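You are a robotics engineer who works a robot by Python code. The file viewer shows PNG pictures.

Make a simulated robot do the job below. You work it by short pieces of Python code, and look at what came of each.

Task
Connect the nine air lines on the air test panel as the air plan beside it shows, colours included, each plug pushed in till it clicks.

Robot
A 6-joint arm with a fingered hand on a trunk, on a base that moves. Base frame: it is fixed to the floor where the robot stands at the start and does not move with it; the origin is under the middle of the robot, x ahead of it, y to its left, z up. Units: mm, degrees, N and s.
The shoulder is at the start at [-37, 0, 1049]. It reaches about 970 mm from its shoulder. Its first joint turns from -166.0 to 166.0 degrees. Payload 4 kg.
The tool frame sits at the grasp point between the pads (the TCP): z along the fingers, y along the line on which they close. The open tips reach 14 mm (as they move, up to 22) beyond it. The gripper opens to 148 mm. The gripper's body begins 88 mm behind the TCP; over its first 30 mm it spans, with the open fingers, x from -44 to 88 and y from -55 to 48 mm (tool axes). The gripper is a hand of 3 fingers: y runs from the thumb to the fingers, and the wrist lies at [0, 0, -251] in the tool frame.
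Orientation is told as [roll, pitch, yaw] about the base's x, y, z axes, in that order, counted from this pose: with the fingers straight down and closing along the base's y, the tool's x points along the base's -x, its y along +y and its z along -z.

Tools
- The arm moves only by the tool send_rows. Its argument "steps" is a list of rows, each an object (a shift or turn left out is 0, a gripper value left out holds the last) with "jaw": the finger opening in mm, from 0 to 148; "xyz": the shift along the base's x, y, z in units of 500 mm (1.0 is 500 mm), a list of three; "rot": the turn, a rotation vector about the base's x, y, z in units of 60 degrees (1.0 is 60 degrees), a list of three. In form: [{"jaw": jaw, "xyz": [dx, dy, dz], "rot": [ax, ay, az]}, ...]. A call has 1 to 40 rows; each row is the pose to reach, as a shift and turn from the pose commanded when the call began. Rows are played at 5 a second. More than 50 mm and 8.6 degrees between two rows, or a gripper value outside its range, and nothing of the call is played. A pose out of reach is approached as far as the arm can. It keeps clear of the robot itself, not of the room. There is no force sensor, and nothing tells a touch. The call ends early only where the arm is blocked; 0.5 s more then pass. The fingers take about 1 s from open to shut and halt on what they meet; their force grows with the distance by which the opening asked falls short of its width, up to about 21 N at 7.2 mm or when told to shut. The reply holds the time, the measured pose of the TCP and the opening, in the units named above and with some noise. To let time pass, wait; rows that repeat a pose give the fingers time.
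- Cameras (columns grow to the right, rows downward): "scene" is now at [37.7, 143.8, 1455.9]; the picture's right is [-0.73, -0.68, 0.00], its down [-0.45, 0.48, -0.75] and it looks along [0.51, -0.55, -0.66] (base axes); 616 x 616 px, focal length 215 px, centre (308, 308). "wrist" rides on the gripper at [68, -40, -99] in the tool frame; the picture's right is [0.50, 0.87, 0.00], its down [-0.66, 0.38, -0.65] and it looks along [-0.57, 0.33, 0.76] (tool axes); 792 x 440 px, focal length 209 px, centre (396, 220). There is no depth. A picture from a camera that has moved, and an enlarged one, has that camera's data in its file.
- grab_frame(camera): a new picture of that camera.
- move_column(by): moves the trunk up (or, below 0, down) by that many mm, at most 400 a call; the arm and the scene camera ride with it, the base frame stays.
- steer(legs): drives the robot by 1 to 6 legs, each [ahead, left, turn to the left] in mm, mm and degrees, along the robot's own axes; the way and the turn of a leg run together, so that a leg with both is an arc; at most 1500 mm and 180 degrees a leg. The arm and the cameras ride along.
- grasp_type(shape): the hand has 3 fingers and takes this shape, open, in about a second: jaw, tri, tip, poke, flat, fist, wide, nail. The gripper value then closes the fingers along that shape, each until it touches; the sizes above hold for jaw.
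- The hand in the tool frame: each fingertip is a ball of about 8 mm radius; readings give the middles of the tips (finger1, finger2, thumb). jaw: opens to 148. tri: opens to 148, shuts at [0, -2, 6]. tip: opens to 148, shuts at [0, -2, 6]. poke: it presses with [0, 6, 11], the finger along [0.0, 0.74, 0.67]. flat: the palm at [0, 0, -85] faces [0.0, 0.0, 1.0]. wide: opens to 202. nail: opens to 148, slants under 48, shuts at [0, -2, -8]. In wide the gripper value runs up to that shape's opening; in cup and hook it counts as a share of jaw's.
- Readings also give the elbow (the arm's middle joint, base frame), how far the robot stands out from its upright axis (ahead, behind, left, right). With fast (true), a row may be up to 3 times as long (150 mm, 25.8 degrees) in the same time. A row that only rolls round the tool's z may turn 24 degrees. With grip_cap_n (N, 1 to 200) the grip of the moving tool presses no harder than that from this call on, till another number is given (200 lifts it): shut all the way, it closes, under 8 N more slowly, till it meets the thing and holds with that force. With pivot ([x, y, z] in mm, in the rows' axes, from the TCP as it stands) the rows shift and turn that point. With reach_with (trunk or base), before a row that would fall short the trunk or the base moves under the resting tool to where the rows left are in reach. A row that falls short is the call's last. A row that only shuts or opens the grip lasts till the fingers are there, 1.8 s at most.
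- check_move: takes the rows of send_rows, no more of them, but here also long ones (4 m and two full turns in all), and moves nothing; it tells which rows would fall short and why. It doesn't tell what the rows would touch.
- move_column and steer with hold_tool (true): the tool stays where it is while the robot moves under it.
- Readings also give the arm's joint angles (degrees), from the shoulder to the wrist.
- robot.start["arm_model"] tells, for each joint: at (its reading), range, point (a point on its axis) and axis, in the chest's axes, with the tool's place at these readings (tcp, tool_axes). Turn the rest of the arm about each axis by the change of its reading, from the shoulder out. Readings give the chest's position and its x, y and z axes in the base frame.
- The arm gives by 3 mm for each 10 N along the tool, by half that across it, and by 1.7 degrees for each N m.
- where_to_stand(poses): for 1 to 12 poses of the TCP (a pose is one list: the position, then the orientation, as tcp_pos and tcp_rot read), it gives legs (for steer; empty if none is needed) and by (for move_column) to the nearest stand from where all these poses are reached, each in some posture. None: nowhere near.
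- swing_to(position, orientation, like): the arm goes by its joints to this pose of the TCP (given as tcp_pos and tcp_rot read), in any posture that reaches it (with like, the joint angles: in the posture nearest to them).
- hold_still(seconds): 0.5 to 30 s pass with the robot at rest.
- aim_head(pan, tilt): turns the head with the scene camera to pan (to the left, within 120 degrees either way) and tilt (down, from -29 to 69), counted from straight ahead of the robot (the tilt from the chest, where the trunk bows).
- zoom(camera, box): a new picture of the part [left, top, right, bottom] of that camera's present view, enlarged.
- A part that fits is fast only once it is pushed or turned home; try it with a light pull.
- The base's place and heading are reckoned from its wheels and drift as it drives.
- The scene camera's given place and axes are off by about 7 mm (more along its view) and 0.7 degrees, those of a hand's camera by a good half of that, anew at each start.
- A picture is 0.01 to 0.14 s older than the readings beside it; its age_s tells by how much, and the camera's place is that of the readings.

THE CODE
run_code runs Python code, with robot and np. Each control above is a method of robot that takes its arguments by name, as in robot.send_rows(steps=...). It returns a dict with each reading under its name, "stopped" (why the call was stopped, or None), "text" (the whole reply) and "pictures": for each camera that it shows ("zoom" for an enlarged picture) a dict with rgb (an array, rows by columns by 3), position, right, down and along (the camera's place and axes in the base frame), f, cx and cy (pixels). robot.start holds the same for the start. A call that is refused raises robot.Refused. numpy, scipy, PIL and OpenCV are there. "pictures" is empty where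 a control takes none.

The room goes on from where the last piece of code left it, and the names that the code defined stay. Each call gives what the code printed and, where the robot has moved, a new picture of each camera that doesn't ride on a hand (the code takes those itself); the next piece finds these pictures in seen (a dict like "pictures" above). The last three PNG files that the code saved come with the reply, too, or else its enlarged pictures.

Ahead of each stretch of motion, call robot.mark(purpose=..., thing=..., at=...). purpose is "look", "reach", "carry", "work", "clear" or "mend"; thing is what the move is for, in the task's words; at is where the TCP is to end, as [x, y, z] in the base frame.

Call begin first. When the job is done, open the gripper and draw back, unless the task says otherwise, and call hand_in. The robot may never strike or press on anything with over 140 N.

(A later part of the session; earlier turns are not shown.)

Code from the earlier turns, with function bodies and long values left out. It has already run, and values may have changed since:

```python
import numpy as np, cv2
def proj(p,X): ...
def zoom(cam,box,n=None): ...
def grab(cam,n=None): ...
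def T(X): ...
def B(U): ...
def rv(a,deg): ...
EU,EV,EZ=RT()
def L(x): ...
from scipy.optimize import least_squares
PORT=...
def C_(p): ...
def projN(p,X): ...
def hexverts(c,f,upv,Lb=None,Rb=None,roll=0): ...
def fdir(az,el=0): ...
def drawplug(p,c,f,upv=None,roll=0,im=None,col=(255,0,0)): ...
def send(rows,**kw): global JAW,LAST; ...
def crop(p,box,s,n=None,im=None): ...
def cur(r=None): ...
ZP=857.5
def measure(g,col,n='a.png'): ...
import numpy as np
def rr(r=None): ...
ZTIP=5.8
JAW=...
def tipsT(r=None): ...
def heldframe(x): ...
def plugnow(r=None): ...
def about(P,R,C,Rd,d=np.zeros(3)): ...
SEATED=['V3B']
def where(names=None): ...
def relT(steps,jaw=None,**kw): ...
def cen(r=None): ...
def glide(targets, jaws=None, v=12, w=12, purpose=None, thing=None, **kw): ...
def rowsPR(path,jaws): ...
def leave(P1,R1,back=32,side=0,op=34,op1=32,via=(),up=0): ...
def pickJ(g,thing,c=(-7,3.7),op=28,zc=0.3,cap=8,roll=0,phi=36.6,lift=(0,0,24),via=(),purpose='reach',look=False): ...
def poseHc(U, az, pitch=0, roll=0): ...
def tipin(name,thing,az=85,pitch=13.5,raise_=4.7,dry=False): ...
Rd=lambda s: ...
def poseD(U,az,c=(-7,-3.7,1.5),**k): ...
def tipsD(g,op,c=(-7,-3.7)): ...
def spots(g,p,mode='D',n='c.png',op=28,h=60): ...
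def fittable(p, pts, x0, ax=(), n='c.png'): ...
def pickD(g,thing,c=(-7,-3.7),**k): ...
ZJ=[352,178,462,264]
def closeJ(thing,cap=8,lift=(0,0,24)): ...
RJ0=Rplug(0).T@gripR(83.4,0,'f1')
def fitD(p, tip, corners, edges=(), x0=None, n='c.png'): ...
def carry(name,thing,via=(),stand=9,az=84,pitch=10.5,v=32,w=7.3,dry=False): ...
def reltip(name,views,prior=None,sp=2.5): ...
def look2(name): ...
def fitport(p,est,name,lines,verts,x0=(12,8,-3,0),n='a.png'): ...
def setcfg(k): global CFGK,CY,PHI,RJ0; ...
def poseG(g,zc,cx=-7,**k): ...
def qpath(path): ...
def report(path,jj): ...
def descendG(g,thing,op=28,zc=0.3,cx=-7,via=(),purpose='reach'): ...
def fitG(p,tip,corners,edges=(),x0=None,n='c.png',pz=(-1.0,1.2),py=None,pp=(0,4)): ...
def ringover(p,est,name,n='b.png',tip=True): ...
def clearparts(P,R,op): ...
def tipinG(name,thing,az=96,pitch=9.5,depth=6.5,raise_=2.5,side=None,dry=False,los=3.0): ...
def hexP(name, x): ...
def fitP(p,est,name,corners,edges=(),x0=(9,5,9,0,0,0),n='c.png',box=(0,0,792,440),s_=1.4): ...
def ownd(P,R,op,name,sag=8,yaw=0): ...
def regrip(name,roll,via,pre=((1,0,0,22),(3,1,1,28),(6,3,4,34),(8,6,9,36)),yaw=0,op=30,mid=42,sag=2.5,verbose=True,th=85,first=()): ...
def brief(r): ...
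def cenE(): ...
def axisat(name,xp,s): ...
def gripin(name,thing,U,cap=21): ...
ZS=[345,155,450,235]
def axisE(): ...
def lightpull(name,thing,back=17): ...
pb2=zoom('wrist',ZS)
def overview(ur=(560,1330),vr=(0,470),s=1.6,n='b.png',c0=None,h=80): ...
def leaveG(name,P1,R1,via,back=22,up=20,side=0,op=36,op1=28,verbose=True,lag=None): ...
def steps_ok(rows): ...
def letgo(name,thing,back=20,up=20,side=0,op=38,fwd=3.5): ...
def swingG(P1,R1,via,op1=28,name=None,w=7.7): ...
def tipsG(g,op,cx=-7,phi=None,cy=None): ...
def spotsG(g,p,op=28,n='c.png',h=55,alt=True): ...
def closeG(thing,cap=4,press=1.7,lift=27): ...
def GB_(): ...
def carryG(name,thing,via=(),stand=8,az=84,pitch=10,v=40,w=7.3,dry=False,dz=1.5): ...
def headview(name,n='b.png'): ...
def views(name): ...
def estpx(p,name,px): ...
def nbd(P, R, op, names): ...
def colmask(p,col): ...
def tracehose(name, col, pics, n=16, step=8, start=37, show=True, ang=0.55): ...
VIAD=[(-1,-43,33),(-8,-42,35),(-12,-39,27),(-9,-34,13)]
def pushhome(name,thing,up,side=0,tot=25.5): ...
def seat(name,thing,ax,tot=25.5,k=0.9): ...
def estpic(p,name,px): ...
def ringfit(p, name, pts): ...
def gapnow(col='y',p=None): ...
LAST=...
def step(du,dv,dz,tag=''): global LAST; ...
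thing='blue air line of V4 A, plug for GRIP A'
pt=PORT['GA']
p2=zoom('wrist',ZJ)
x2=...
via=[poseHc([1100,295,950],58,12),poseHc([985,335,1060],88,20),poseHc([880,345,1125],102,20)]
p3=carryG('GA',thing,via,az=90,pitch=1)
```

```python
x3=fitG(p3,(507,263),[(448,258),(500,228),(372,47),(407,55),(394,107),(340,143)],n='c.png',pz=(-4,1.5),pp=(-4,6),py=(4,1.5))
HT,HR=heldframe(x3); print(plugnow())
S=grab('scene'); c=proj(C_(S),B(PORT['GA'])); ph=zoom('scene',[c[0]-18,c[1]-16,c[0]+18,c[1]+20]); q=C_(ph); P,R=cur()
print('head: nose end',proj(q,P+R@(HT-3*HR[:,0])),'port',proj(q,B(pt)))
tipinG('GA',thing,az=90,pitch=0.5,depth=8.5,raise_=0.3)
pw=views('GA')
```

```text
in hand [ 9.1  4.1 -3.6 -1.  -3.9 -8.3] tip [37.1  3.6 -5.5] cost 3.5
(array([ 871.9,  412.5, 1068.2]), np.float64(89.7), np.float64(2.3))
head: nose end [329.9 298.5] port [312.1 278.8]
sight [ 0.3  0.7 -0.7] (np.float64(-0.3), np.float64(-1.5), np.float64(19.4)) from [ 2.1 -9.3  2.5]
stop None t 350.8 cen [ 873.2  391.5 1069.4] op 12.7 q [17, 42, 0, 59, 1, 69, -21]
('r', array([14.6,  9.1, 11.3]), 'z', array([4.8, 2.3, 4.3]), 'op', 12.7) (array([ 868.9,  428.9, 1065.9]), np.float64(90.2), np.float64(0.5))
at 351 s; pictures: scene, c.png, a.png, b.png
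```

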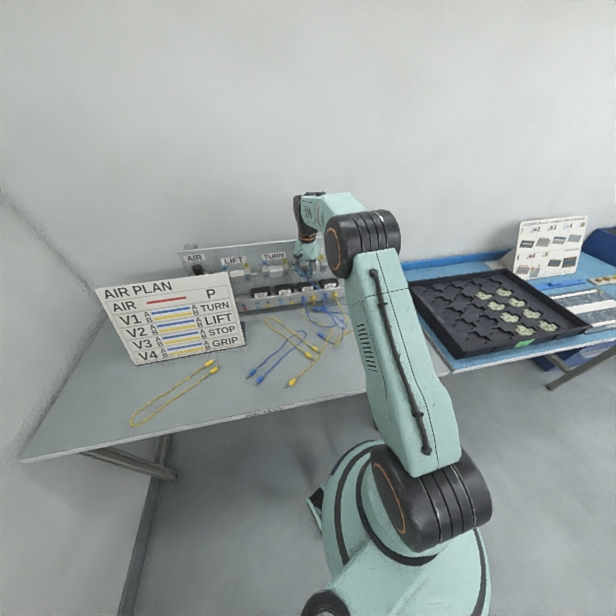

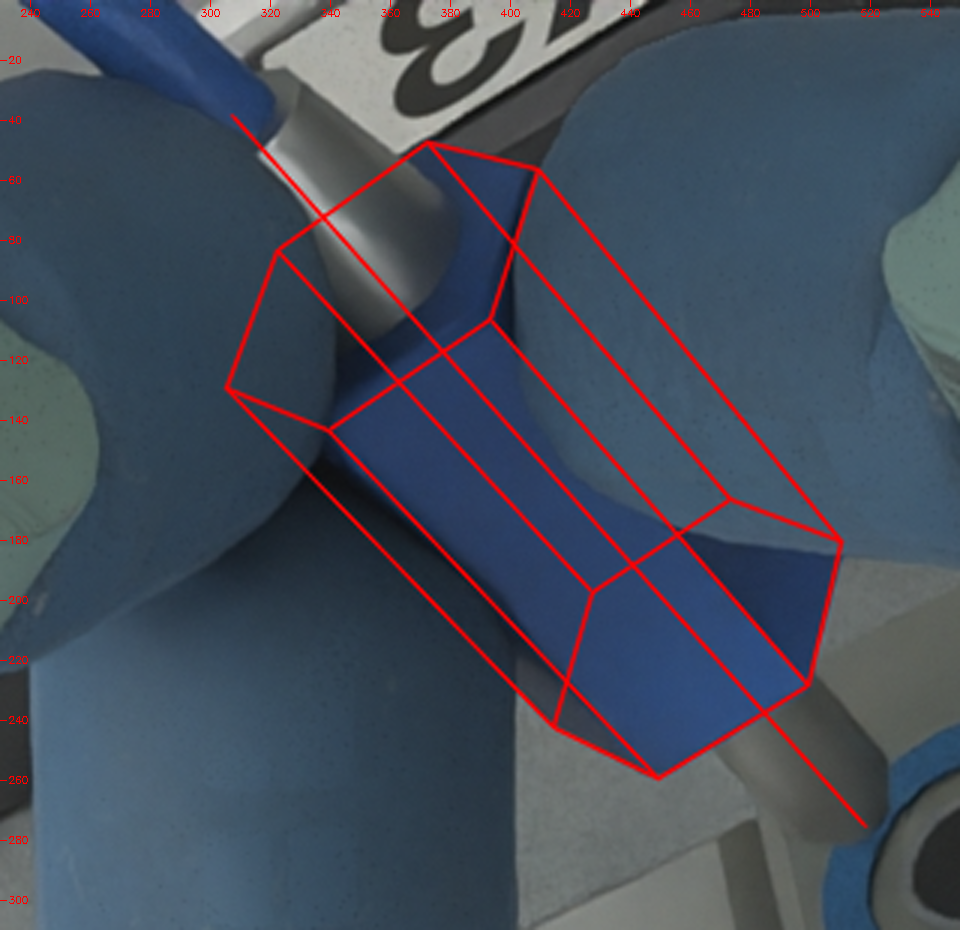

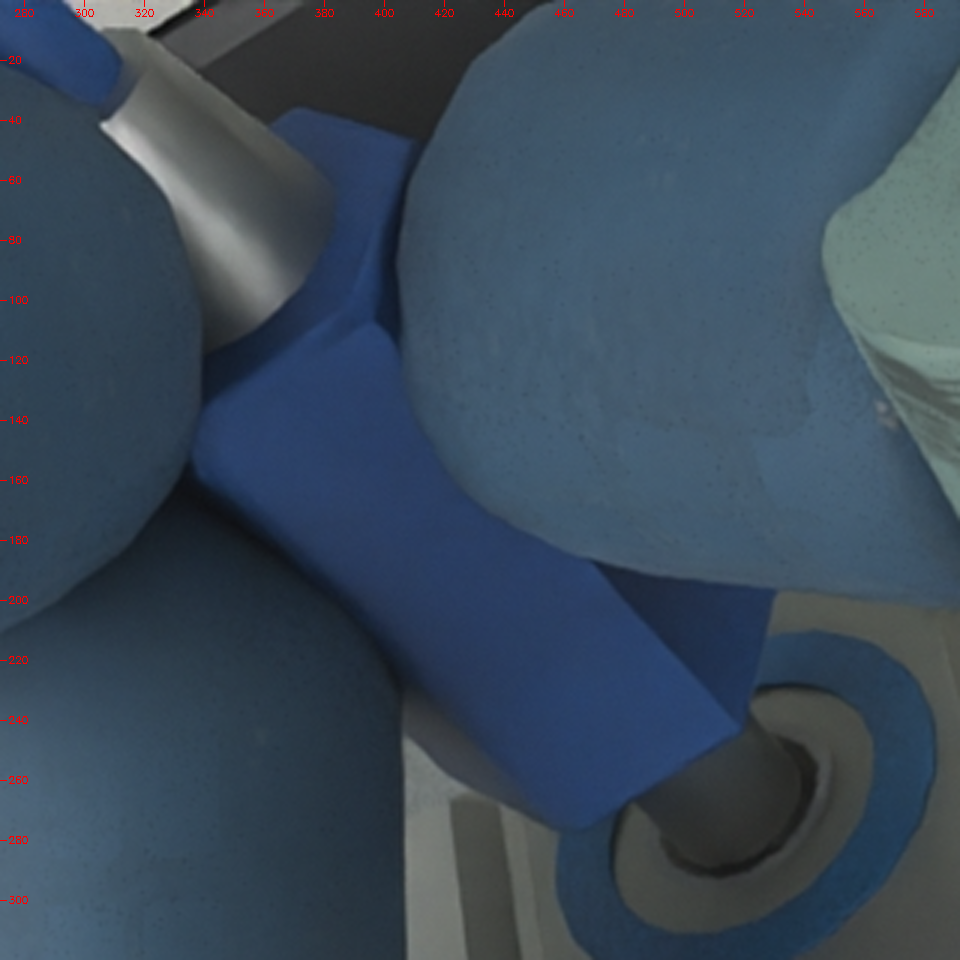

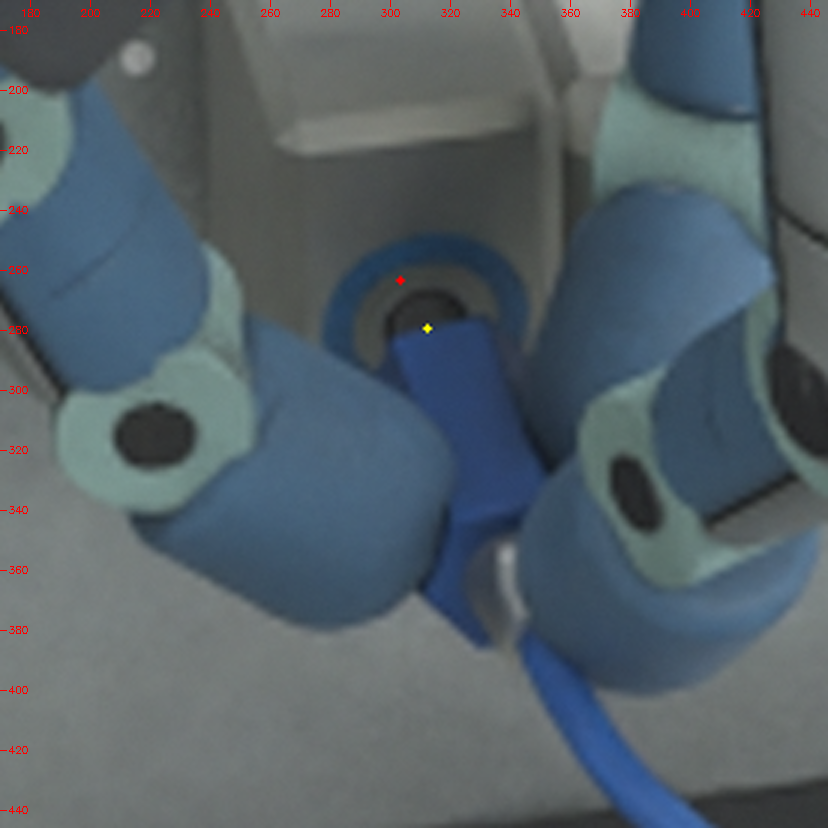

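```python
P,R=cur(); Cb=B(cen())
path=[about(P,R,Cb,rv(EU,a),EV*b) for a,b in ((0.8,1.3),(1.8,3),(2.5,4.2))]
robot.mark(purpose='work',thing=thing,at=L(path[-1][0]))
c0=cen(); send(rowsPR(path,JAW)); print(rr(),cen()-c0)
pw=views('GA')
```

```text
stop None t 351.6 cen [ 871.7  396.4 1069.3] op 12.5 q [17, 41, 0, 62, 1, 66, -21]
('r', array([15.2,  9.5, 11.3]), 'z', array([6.7, 3.2, 4.3]), 'op', 12.5) [-1.5  4.8 -0.1]
at 352 s; pictures: scene, a.png, b.png
```

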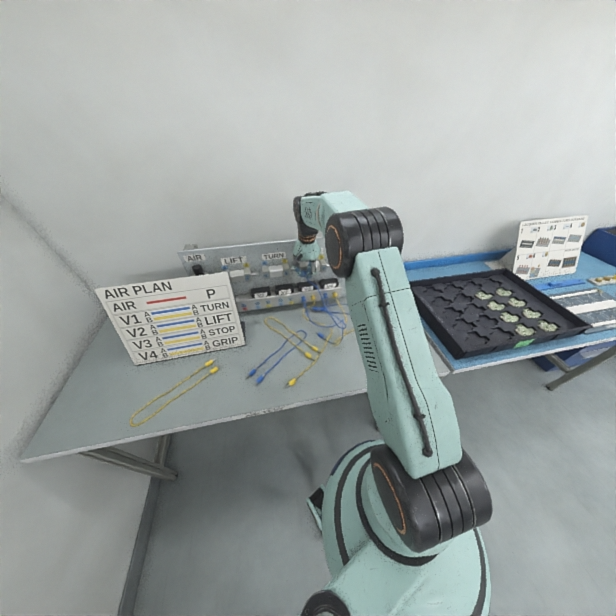

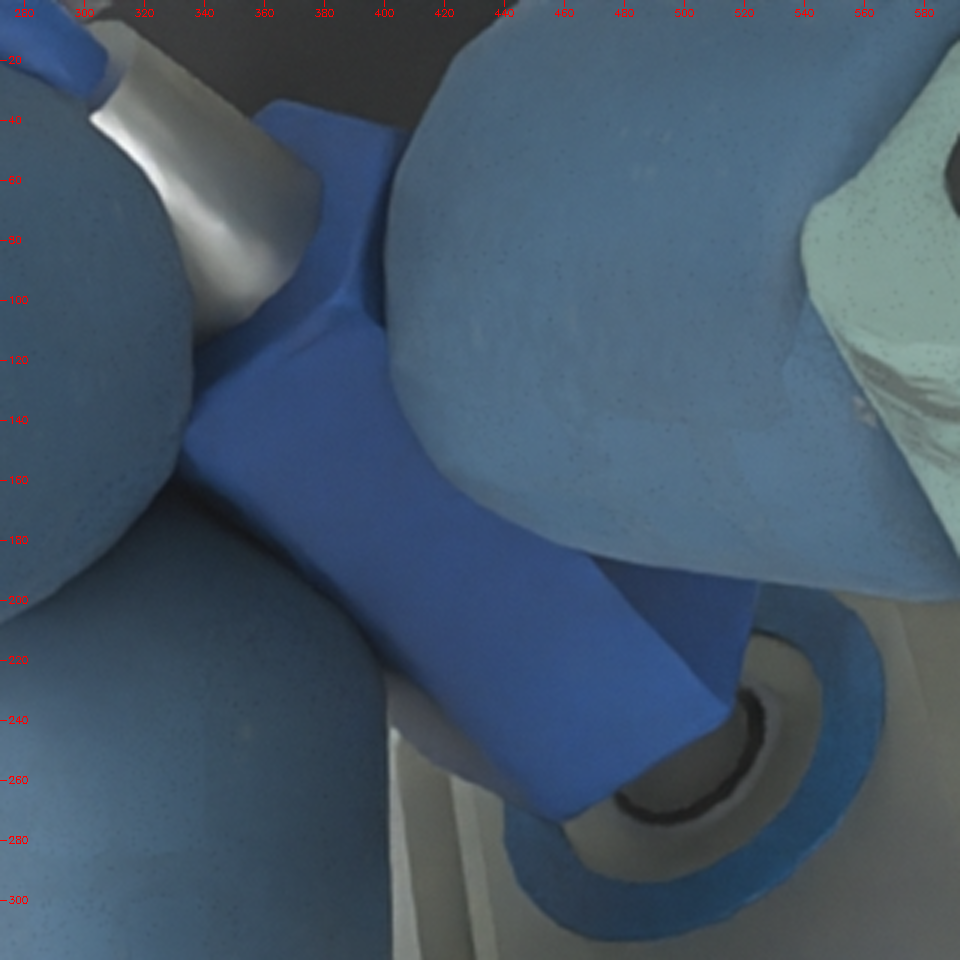

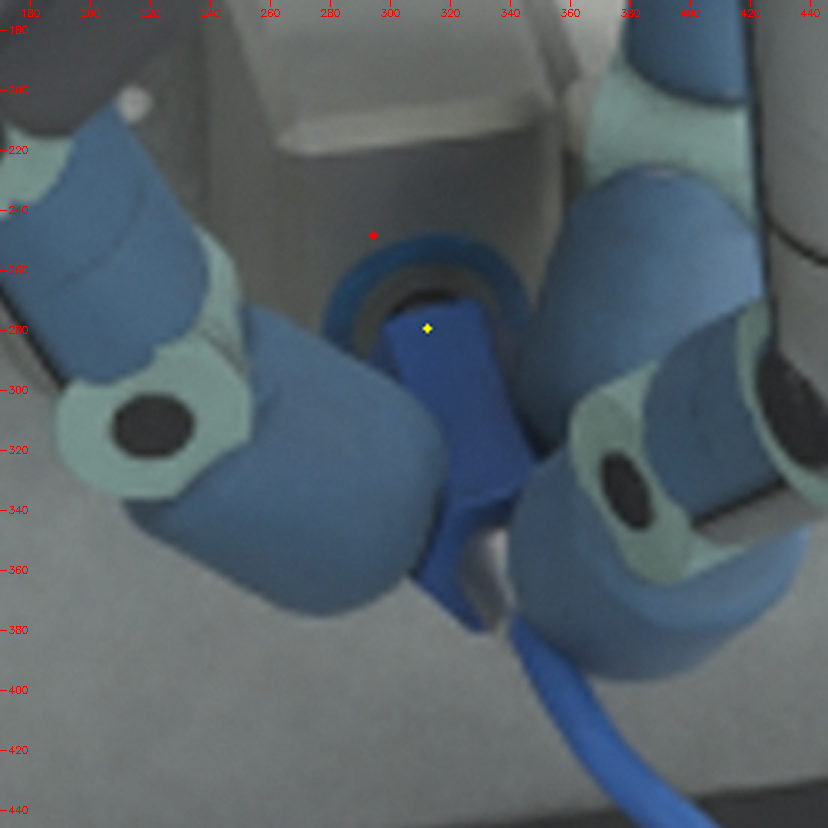

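```python
PRE2=((1.5,0.5,0,20),(4,2,1,25),(7,5,4,30),(9,8,9,34))
pp,rows=regrip('GA',-22,VIAD,pre=PRE2,yaw=0,mid=38,sag=1.0,verbose=False)
ok=min(min(a.min() for a in ownd(x[0],x[1],r_['jaw'],'GA',sag=3)) for x,r_ in zip(pp[4:],rows[4:])); print(ok,steps_ok(rows))
if ok>=1:
    robot.mark(purpose='reach',thing=thing+' (in-line grip to push it home)',at=L(pp[-1][0]))
    send(rows); print(cen()-pt)
    Wd=grab('wrist','b.png'); pw=zoom('wrist',ZS); crop(pw,(260,60,560,400),2.8,'a.png')
```

```text
...++++......
rows 18 q1 [ 14.  37. 122.   7. -70.  37.] {'panel': -5.1, 'cam': 116.5, 'seated': 96.4, 'table': 163.7}
6.0 True
stop None t 355.6 cen [ 870.5  394.8 1064.1] op 31.7 q [13, 37, 0, 122, 8, -70, 37]
[  0.7 -27.1  -1.6]
at 356 s; pictures: scene, b.png, a.png
```

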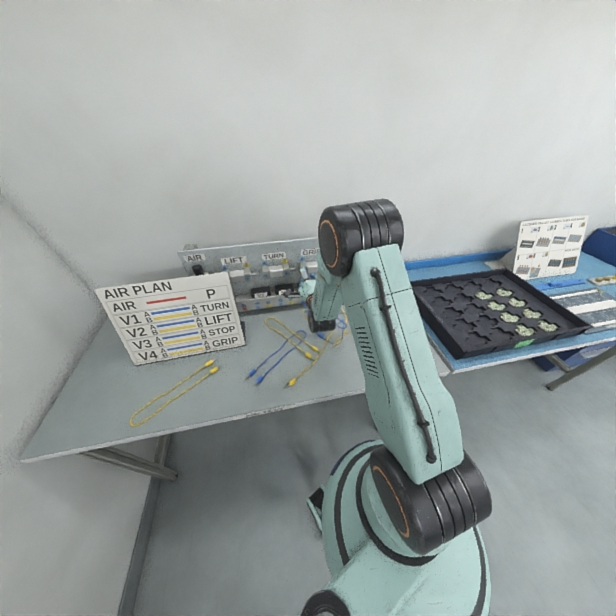

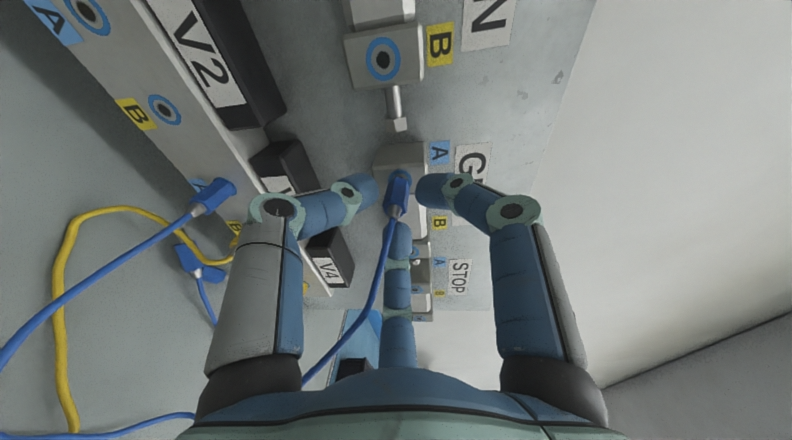

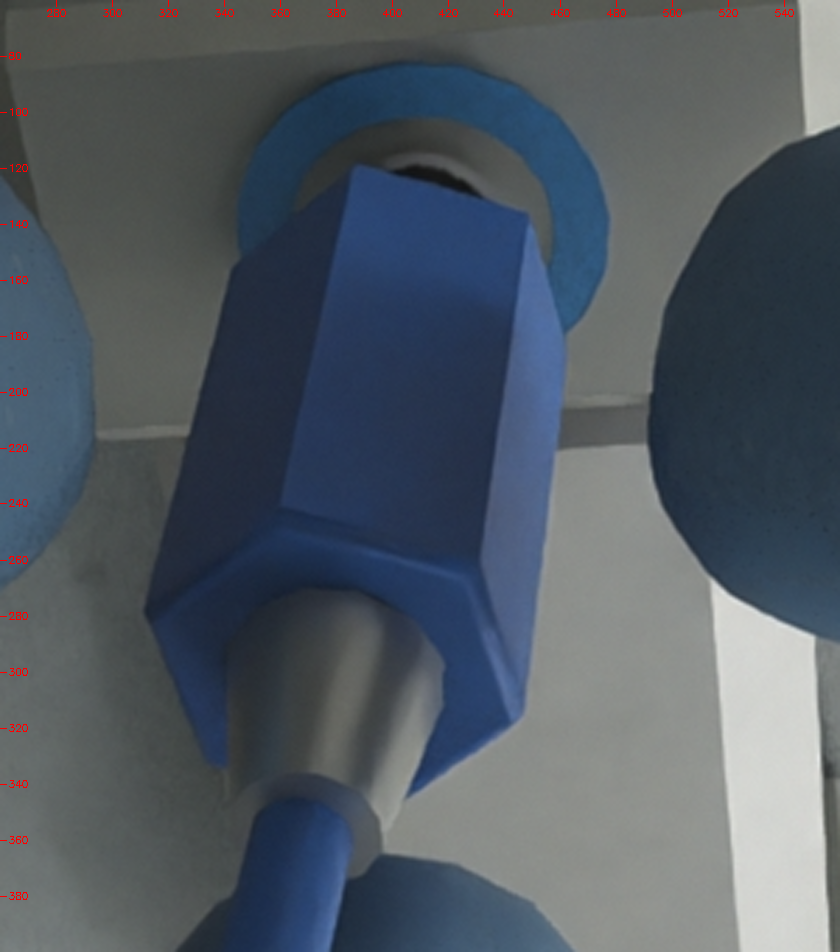

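```python
def gapnow(col=None,p=None,x0=402):
    col=col or COL; p=p or zoom('wrist',ZS); im=cv2.GaussianBlur(p['rgb'].astype('f4'),(0,0),0.7); out=[]
    for x in (x0-6,x0,x0+6):
        c=im[:,x-3:x+4].mean(1); s=c.sum(1)+20; br=(c[:,2]-c[:,0])/s
        try:
            top=next(y for y in range(30,300) if br[y:y+5].min()>0.09)
            if col=='y': yb=(c[:,0]+c[:,1]-2*c[:,2])/s; t=0.25
            elif col=='r': yb=(c[:,0]-c[:,1])/s; t=0.15
            else: yb=(c[:,2]+c[:,0]-2*c[:,1])/s; t=0.085
            e=next(y for y in range(top+3,330) if yb[y:y+8].min()>t)
        except StopIteration: return (0,0,-1)
        sub=lambda s,y,t:y-np.clip((s[y]-t)/max(s[y]-s[y-1],1e-6),0,1)
        out.append((sub(br,top,0.09),sub(yb,e,t)))
    o=np.median(out,0); return round(float(o[0]),1),round(float(o[1]),1),round(float(o[1]-o[0]),1)
COL='b'; print(gapnow(p=pw),gapnow(p=pb2,x0=385))
est=where(['TB','GB','V2B','V2A'])
xp=fitP(pw,est,'GA',[(343,156),(387,119),(448,136),(312,279),(361,243),(431,262),(447,314)],x0=(6,0,2,0,0,0),box=(260,60,560,400),s_=2.8)
gripin('GA',thing,axisat('GA',xp,24.5))
est=where(['TB','GB','V2B','V2A']); ax,rad=axisE(); print((ax-pt).round(1),rad,gapnow())
```

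```text
(0, 0, -1) (0, 0, -1)
TB [ 0.7  0.  -1.1] 0.83 0.74
GB [ 1.   0.  -0.8] 0.52 0.19
V2B [ 0.7  0.  -1.4] 0.81 0.62
V2A [ 0.8 -0.  -1.5] 0.67 0.1
fix (table axes) [-0.3  0.1  0.9] [ 0.1 -0.   0. ] cost 0.2
gap,yaw,pitch,roll,du,dz [ 6.7  0.6  2.2 -7.9  0.  -0.4] depth 8.8 cost 2.9 sd [0.5 0.5 0.3]
shift [-1.2  3.2 -0.6]
stop None t 357.9 cen [ 869.2  398.8 1066. ] op 13.1 q [13, 38, 0, 121, 8, -69, 37]
('r', array([11.1, 12.9, 10.7]), 'z', array([4.2, 3.2, 4.1]), 'op', 13.1) [ -0.6 -23.1   0.3]
TB [-1.6  0.  -0.9] 0.84 0.72
GB [-1.7 -0.  -0.7] 0.54 0.29
V2B [-1.7 -0.  -0.6] 0.83 0.62
V2A [-1.4 -0.  -0.5] 0.7 0.14
fix (table axes) [ 1.4 -0.2  0.4] [ 0.  0. -0.] cost 0.3
[  1.2 -24.4  -0.6] 11.638347217190288 (0, 0, -1)
at 358 s; pictures: scene, c.png
```

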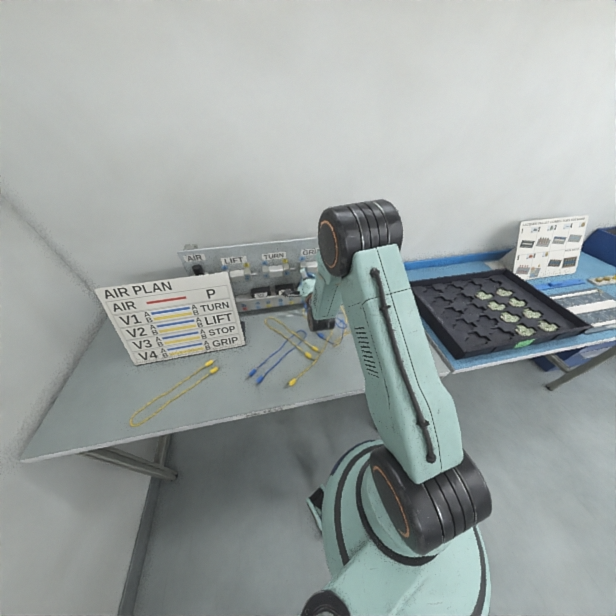

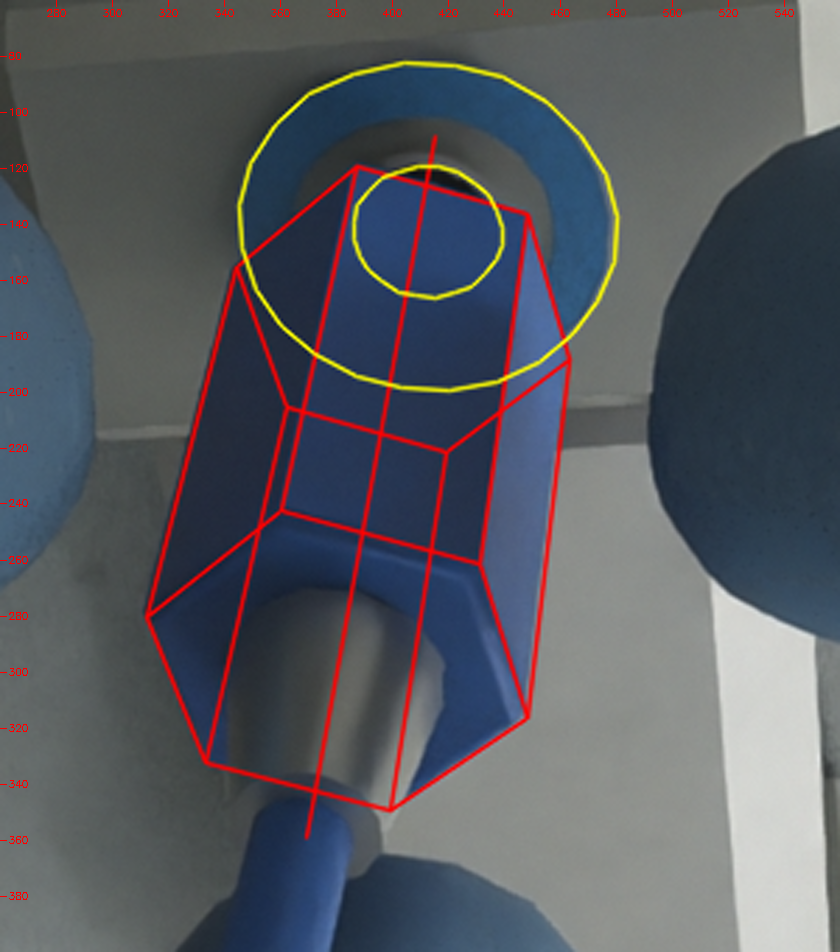

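```python
for p_,x_ in ((pw,402),(pb2,385)):
    c=p_['rgb'][:,x_-3:x_+4].astype(float).mean(1); ys=(90,95,130,140,150) if p_ is pw else (144,150,162,170,180)
    print([(y,c[y].round(0).tolist(),round((c[y,2]+c[y,0]-2*c[y,1])/(c[y].sum()+20),3)) for y in ys])
def gapnow(col=None,p=None,x0=402):
    col=col or COL; p=p or zoom('wrist',ZS); im=cv2.GaussianBlur(p['rgb'].astype('f4'),(0,0),0.8); out=[]
    for x in (x0-6,x0,x0+6):
        c=im[:,x-3:x+4].mean(1); s=c.sum(1)+20; br=(c[:,2]-c[:,0])/s
        try:
            top=next(y for y in range(30,300) if br[y:y+5].min()>0.09)
            if col=='y': yb=(c[:,0]+c[:,1]-2*c[:,2])/s; t=0.25
            elif col=='r': yb=(c[:,0]-c[:,1])/s; t=0.15
            else: yb=(c[:,2]+c[:,0]-2*c[:,1])/s; t=0.5*(np.median(yb[top+3:top+9])+np.median(yb[top+62:top+72]))+0.012
            e=next(y for y in range(top+3,330) if yb[y:y+8].min()>t)
        except StopIteration: return (0,0,-1)
        sub=lambda s,y,t:y-np.clip((s[y]-t)/max(s[y]-s[y-1],1e-6),0,1)
        out.append((sub(br,top,0.09),sub(yb,e,t)))
    o=np.median(out,0); return round(float(o[0]),1),round(float(o[1]),1),round(float(o[1]-o[0]),1)
print(gapnow(p=pw),gapnow(p=pb2,x0=385),gapnow())
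```

```text
[(90, [33.0, 61.0, 89.0], np.float64(-0.003)), (95, [32.0, 60.0, 86.0], np.float64(-0.009)), (130, [43.0, 68.0, 112.0], np.float64(0.076)), (140, [42.0, 68.0, 113.0], np.float64(0.072)), (150, [42.0, 68.0, 111.0], np.float64(0.072))]
[(144, [38.0, 75.0, 118.0], np.float64(0.027)), (150, [37.0, 73.0, 116.0], np.float64(0.032)), (162, [47.0, 82.0, 140.0], np.float64(0.076)), (170, [50.0, 81.0, 133.0], np.float64(0.075)), (180, [53.0, 81.0, 128.0], np.float64(0.072))]
(81.3, 122.0, 40.7) (138.2, 156.3, 18.1) (109.7, 157.3, 47.6)
at 358 s; pictures: 1102_zoom.png
```

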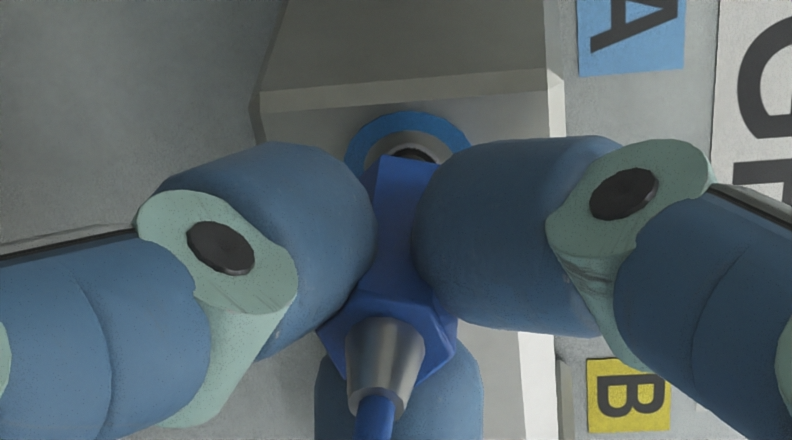

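```python
c0=cen(); lag=pushhome('GA',thing,0.5,-0.9,tot=22); cmd=22; g0=gapnow(); print(g0)
pb=zoom('wrist',ZS); crop(pb,(260,80,540,380),2.5,'b.png')
robot.mark(purpose='work',thing=thing+' (light pull)',at=L(cur()[0]-EV*3))
neutral=cmd-lag-1.7; s_=neutral-2-cmd
relT([(0,s_*0.5,0),(0,s_*0.9,0),(0,s_,0)],0); cmd+=s_; print('over',round(neutral-cmd,1),gapnow(),(cen()-c0).round(1))
for s_ in (-1.5,-1.5,-1.5,-1.5):
    cmd+=s_; gp=step(0,s_,0,round(neutral-cmd,1))
    if gp[2]>g0[2]+4: break
pc=zoom('wrist',ZS); crop(pc,(260,80,540,380),2.5,'a.png')
```

```text
stop None t 359.7 cen [ 868.2  409.  1065.2] op 14.8 q [13, 38, 0, 119, 9, -67, 36]
('r', array([11. , 13. , 10.7]), 'z', array([3.3, 3.3, 4.1]), 'op', 14.8) moved [-0.9 10.2 -0.8] lag 11.8 [ -1.6 -12.9  -0.5]
(156.0, 171.7, 15.7)
stop None t 360.8 cen [ 868.4  405.6 1065.9] op 14.5 q [13, 38, 0, 120, 9, -68, 37]
over 2.0 (147.6, 163.8, 16.2) [-0.8  6.9 -0.1]
3.5 [142.8, 160.3, 17.6] [ -2.  -17.1  -0.2] [[10.2, 4.1, 3.3], [-10.9, 7.2, 4.1], [0.1, -12.2, 5.0]]
5.0 [142.3, 160.6, 18.3] [ -1.9 -17.1  -0.3] [[10.2, 4.1, 3.3], [-10.9, 7.2, 4.1], [0.1, -12.2, 5.0]]
6.5 [140.3, 159.4, 19.1] [ -1.8 -17.3  -0.5] [[10.2, 4.1, 3.3], [-10.9, 7.2, 4.1], [0.1, -12.2, 5.0]]
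8.0 [134.2, 159.9, 25.8] [ -2.1 -20.1  -0.6] [[10.2, 4.1, 3.3], [-10.9, 7.2, 4.1], [0.1, -12.2, 5.0]]
at 363 s; pictures: scene, b.png, a.png
```

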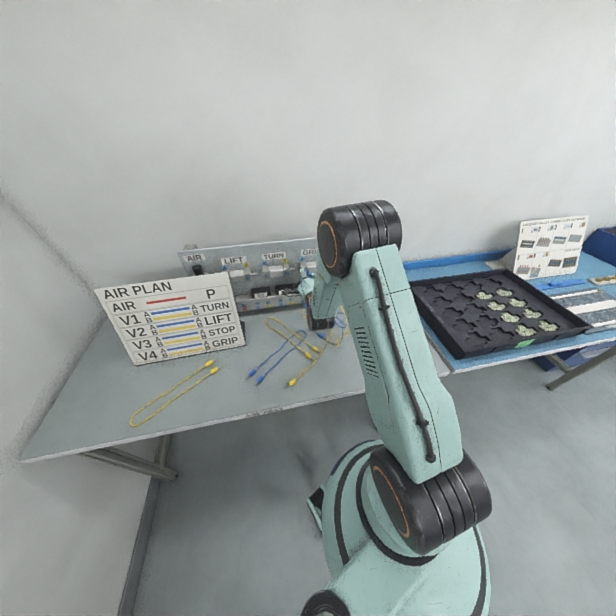

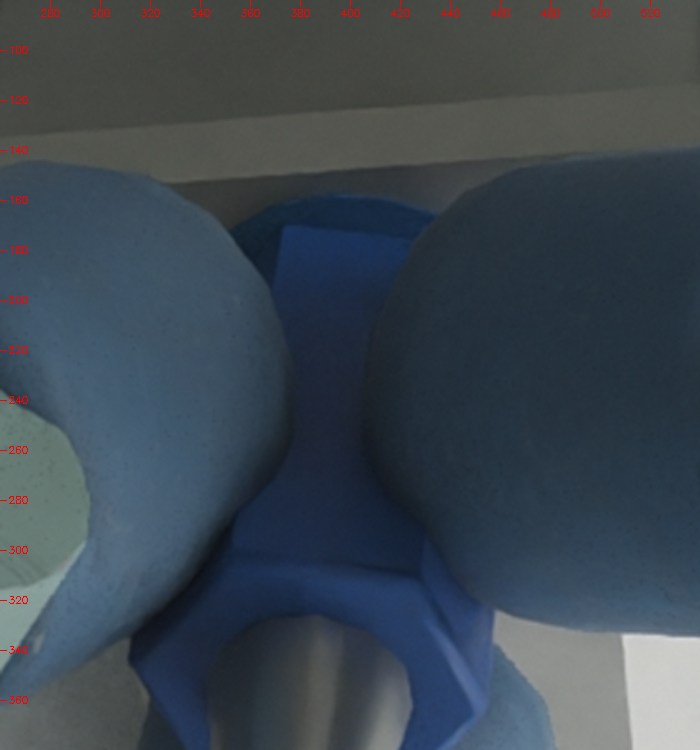

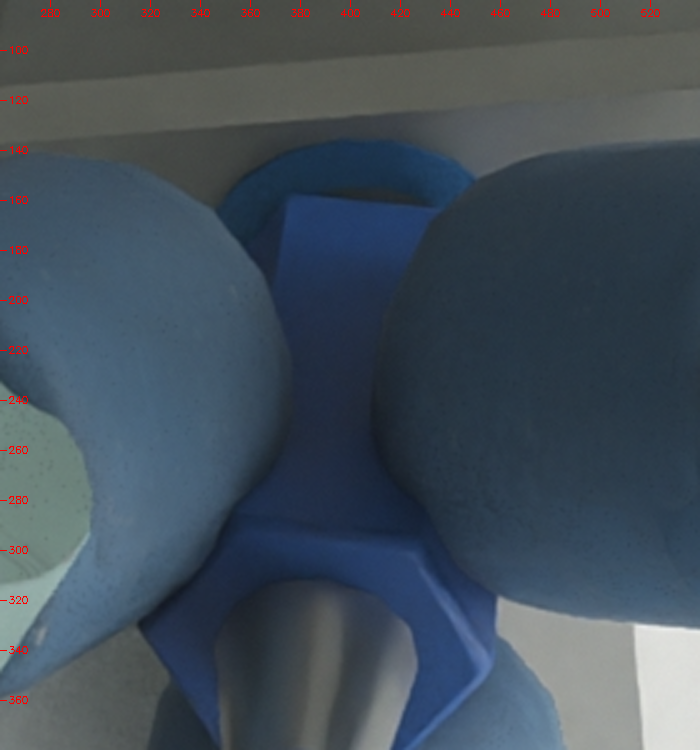

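```python
robot.mark(purpose='work',thing=thing,at=L(cur()[0]+EV*5))
relT([(0,a,0) for a in (7,14,19,21.5,21.5)],0); print(gapnow(),(cen()-pt).round(1))
relT([(0,a,0) for a in (-6,-11.5)],0); print(gapnow(),(cen()-pt).round(1))
letgo('GA',thing,fwd=0.0,back=22,up=22,side=0)
SEATED.append('GA')
Wd=grab('wrist','b.png'); pz=zoom('wrist',[300,90,480,220],'a.png')
```

```text
stop None t 363.7 cen [ 868.3  407.1 1065. ] op 14.9 q [13, 38, 0, 119, 8, -67, 36]
(157.5, 173.1, 15.5) [ -1.5 -14.8  -0.7]
stop None t 364.4 cen [ 868.5  407.2 1065.4] op 14.8 q [13, 38, 0, 120, 8, -68, 37]
(151.0, 167.3, 16.3) [ -1.3 -14.7  -0.3]
stop None t 366.2 cen [ 867.4  387.2 1086.9] op 37.6 q [13, 34, 0, 124, 9, -68, 36]
at 366 s; pictures: scene, b.png, a.png
```

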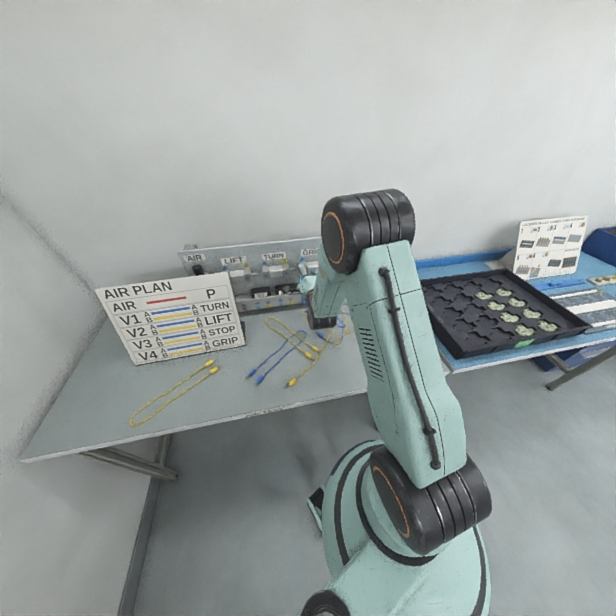

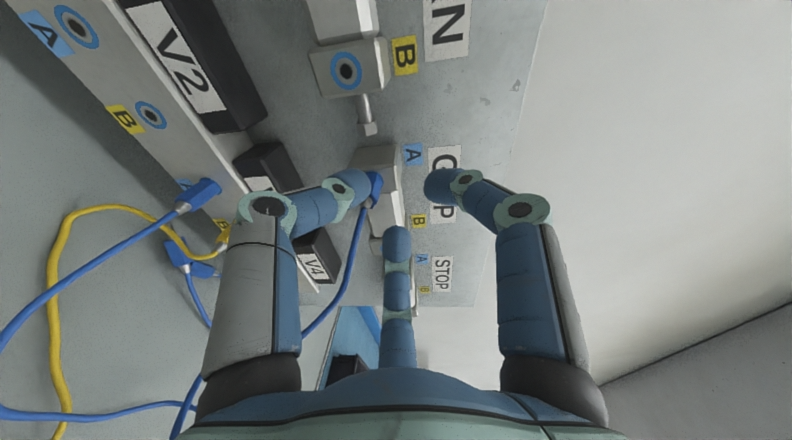

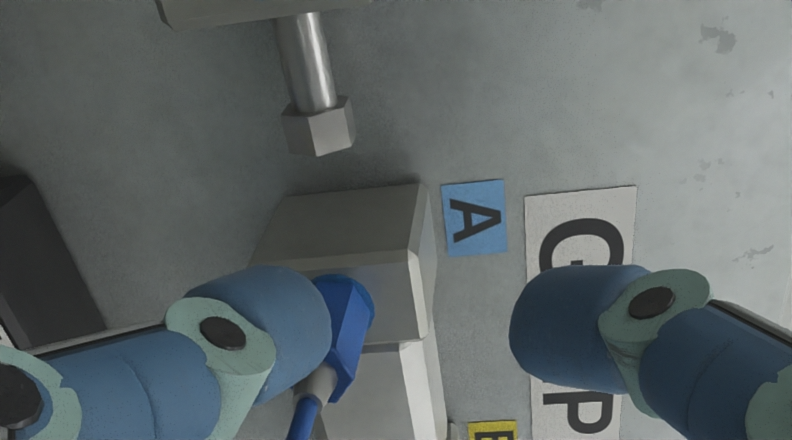

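```python
setcfg('D'); g=np.array([1173,314,40.]); thing='yellow air line of V4 B, plug for GRIP B'
P1,R1=poseG(g,50)
pp,rows=swingG(P1,R1,[(895,362,1125),(1060,335,1095),(1150,312,985)],name='GA')
robot.mark(purpose='reach',thing=thing,at=L(poseG(g,0.3)[0]))
send(rows)
g,p=measure(g,'y','a.png'); ph=overview((760,1260),(40,520),2.0,c0=[1000,290,890],h=66)
pz=zoom('wrist',[286,90,506,220]); spotsG(g,pz)
```

```text
......+++....
rows 15 True q1 [44. 51. 73.  4. 53.  0.] {'panel': 37.5, 'cam': 109.1, 'seated': 14.9, 'table': 49.2} cam z 1012.0
own 8.0
stop None t 369.6 cen [1173.3  305.3  910.6] op 28.2 q [45, 51, 0, 72, 5, 53, 0]
plug [1174.   310.9   20.3  857.5] 0.4
at 370 s; pictures: scene, a.png, b.png, c.png
```

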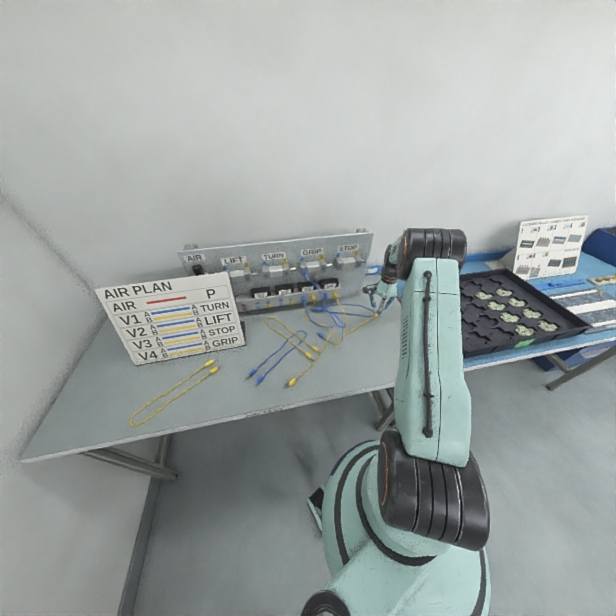

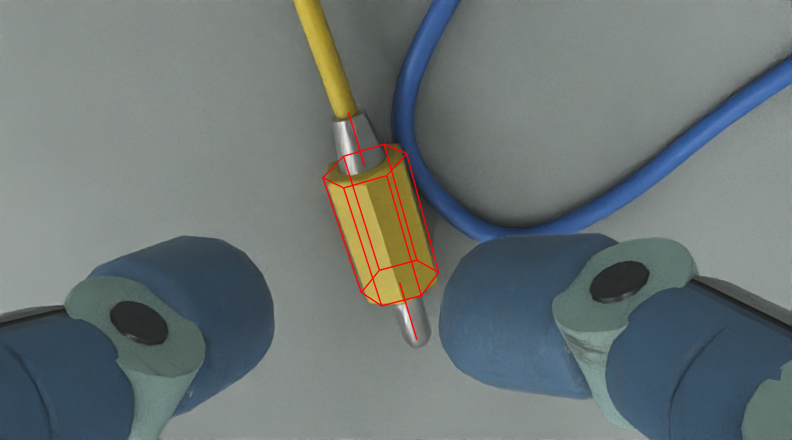

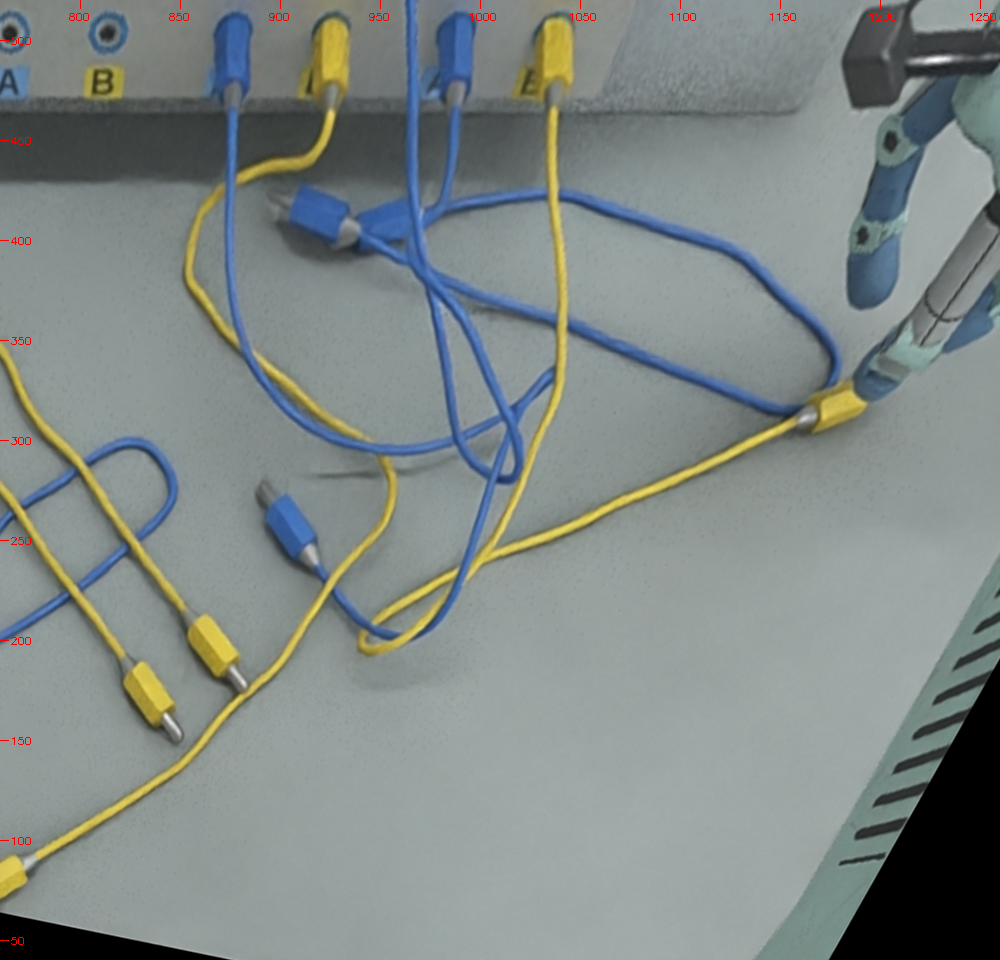

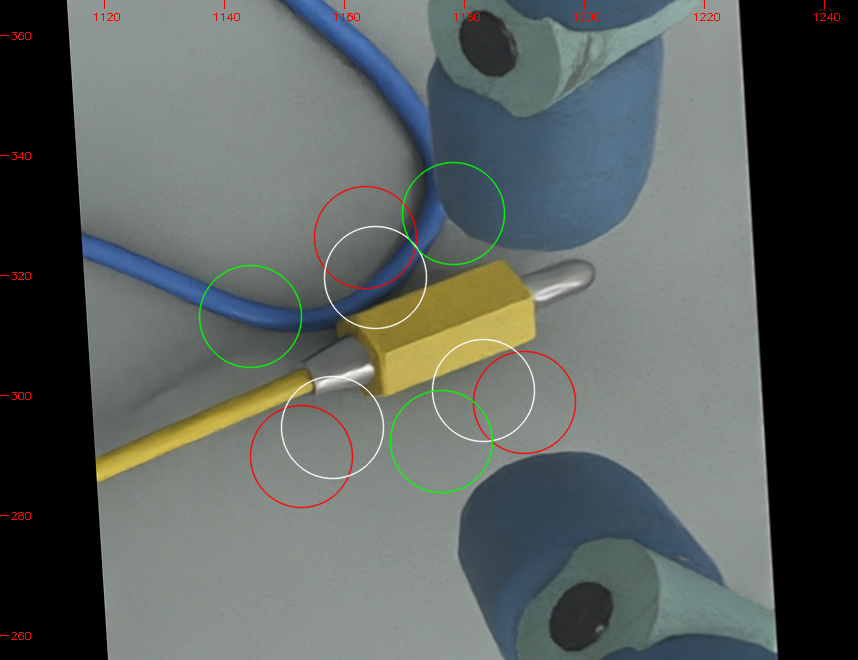

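```python
crop(p,(300,100,480,360),3.6,'a.png')
```

```text
at 370 s; pictures: a.png
```

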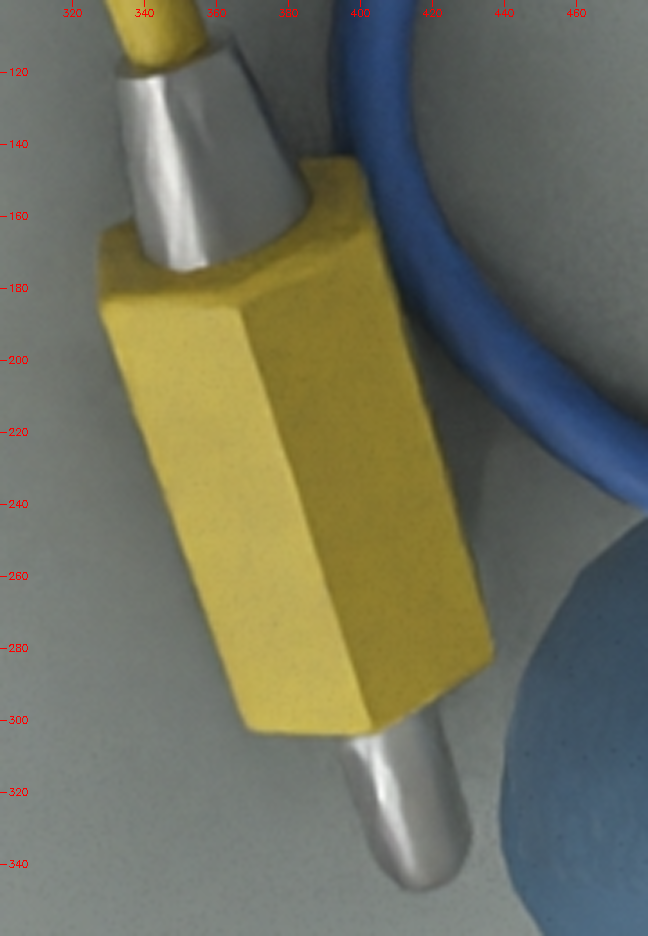

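```python
def fittable2(p,pts,x0,ax=(),n='c.png',box=None):
    q=C_(p); pts=np.array(pts,float).reshape(-1,2)
    def zc(ro): return ZP-0.75+7.8*np.cos(np.radians(30-abs((ro+30)%60-30)))-6.75+0.4
    def res(x):
        c=B([x[0],x[1],zc(x[3])]); f=fdir(x[2]); V=projN(q,hexverts(c,f,EZ,roll=x[3])); D=V[None]-pts[:,None]
        r=list(D[np.arange(len(pts)),np.linalg.norm(D,axis=2).argmin(1)].ravel()) if len(pts) else []
        for px,s in ax: r+=list(0.7*(proj(q,c+f*s)-px))
        return np.r_[r,x[3]/40]
    s=min((least_squares(res,[*x0[:3],ro],loss='soft_l1',f_scale=2) for ro in (0,-15,15,28,-28)),key=lambda s:s.cost); print('plug',s.x,'res',np.abs(s.fun).max().round(1))
    im=drawplug(q,B([s.x[0],s.x[1],zc(s.x[3])]),fdir(s.x[2]),roll=s.x[3]); c=proj(q,B([s.x[0],s.x[1],ZP])).astype(int)
    crop(p,(max(c[0]-130,0),max(c[1]-130,0),min(c[0]+130,im.shape[1]),min(c[1]+130,im.shape[0])),3,n,im=im); return s.x[:3]
g=fittable2(p,[(328,165),(328,184),(366,184),(403,163),(398,144),(369,303),(403,304),(437,283)],g,ax=[((417,333),24.5),((349,115),-22.5)])
print(tipsG(g,27,-6.3))
```

```text
plug [1173.6  310.9   20.8   29. ] res 2.4
[array([1163.7,  326.1]), array([1153.6,  290.2]), array([1189.7,  299.4])]
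at 370 s; pictures: c.png
```

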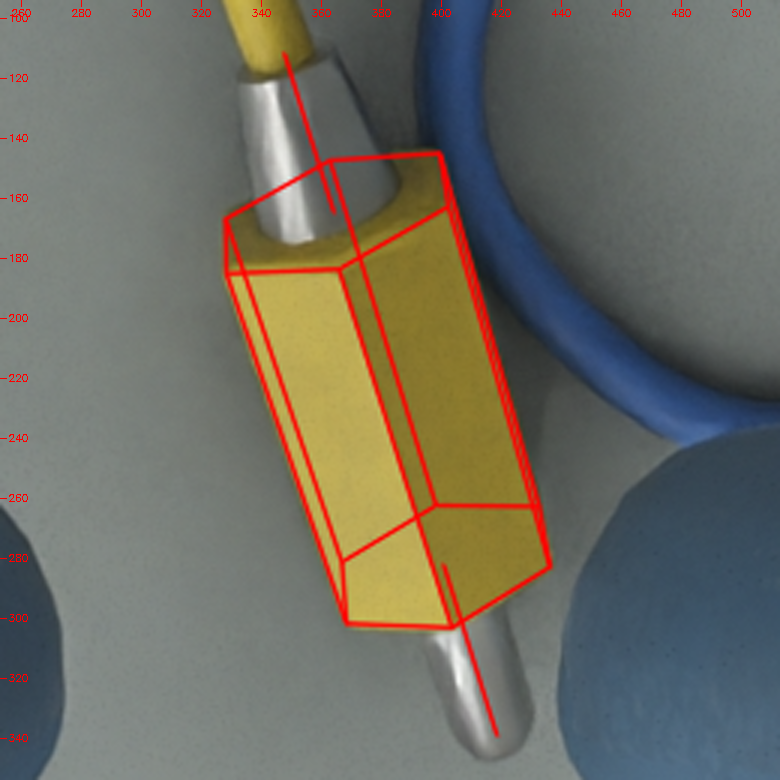

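```python
def off(g,du,dv): return np.array([g[0]+du,g[1]+dv,g[2]])
T_=[poseG(off(g,-29,-20),16,-6.3),poseG(off(g,-31,-21),2.2,-6.3),poseG(off(g,-17,-6.5),1.8,-6.3),poseG(off(g,-4,0.5),1.6,-6.3),poseG(g,1.2,-6.3)]
path,jj=glide(T_,[28,28,28,28,27],v=16,w=7.5,dry=True); report(path,jj)
robot.mark(purpose='reach',thing=thing,at=L(T_[-1][0])); send(rowsPR(path,jj)); print(rr(),tipsT().round(1))
p=zoom('wrist',[326,150,486,260],'a.png')
```

```text
8 rows {'panel': 89.2, 'cam': 92.5, 'seated': 99.0, 'table': 0.4} q [42. 49. 73.  5. 44.  4.] [44. 56. 82.  5. 51. 21.] end [44. 56. 73.  5. 48. 19.]
stop None t 371.5 cen [1167.3  305.8  859.6] op 27.7 q [44, 56, 0, 72, 5, 49, 19]
('r', array([20.9, 20.3, 22.8]), 'z', array([5.5, 5.9, 5.8]), 'op', 27.7) [[1162.   326.1  859. ]
 [1186.9  300.5  858.7]
 [1151.2  289.6  859. ]]
at 372 s; pictures: scene, a.png
```

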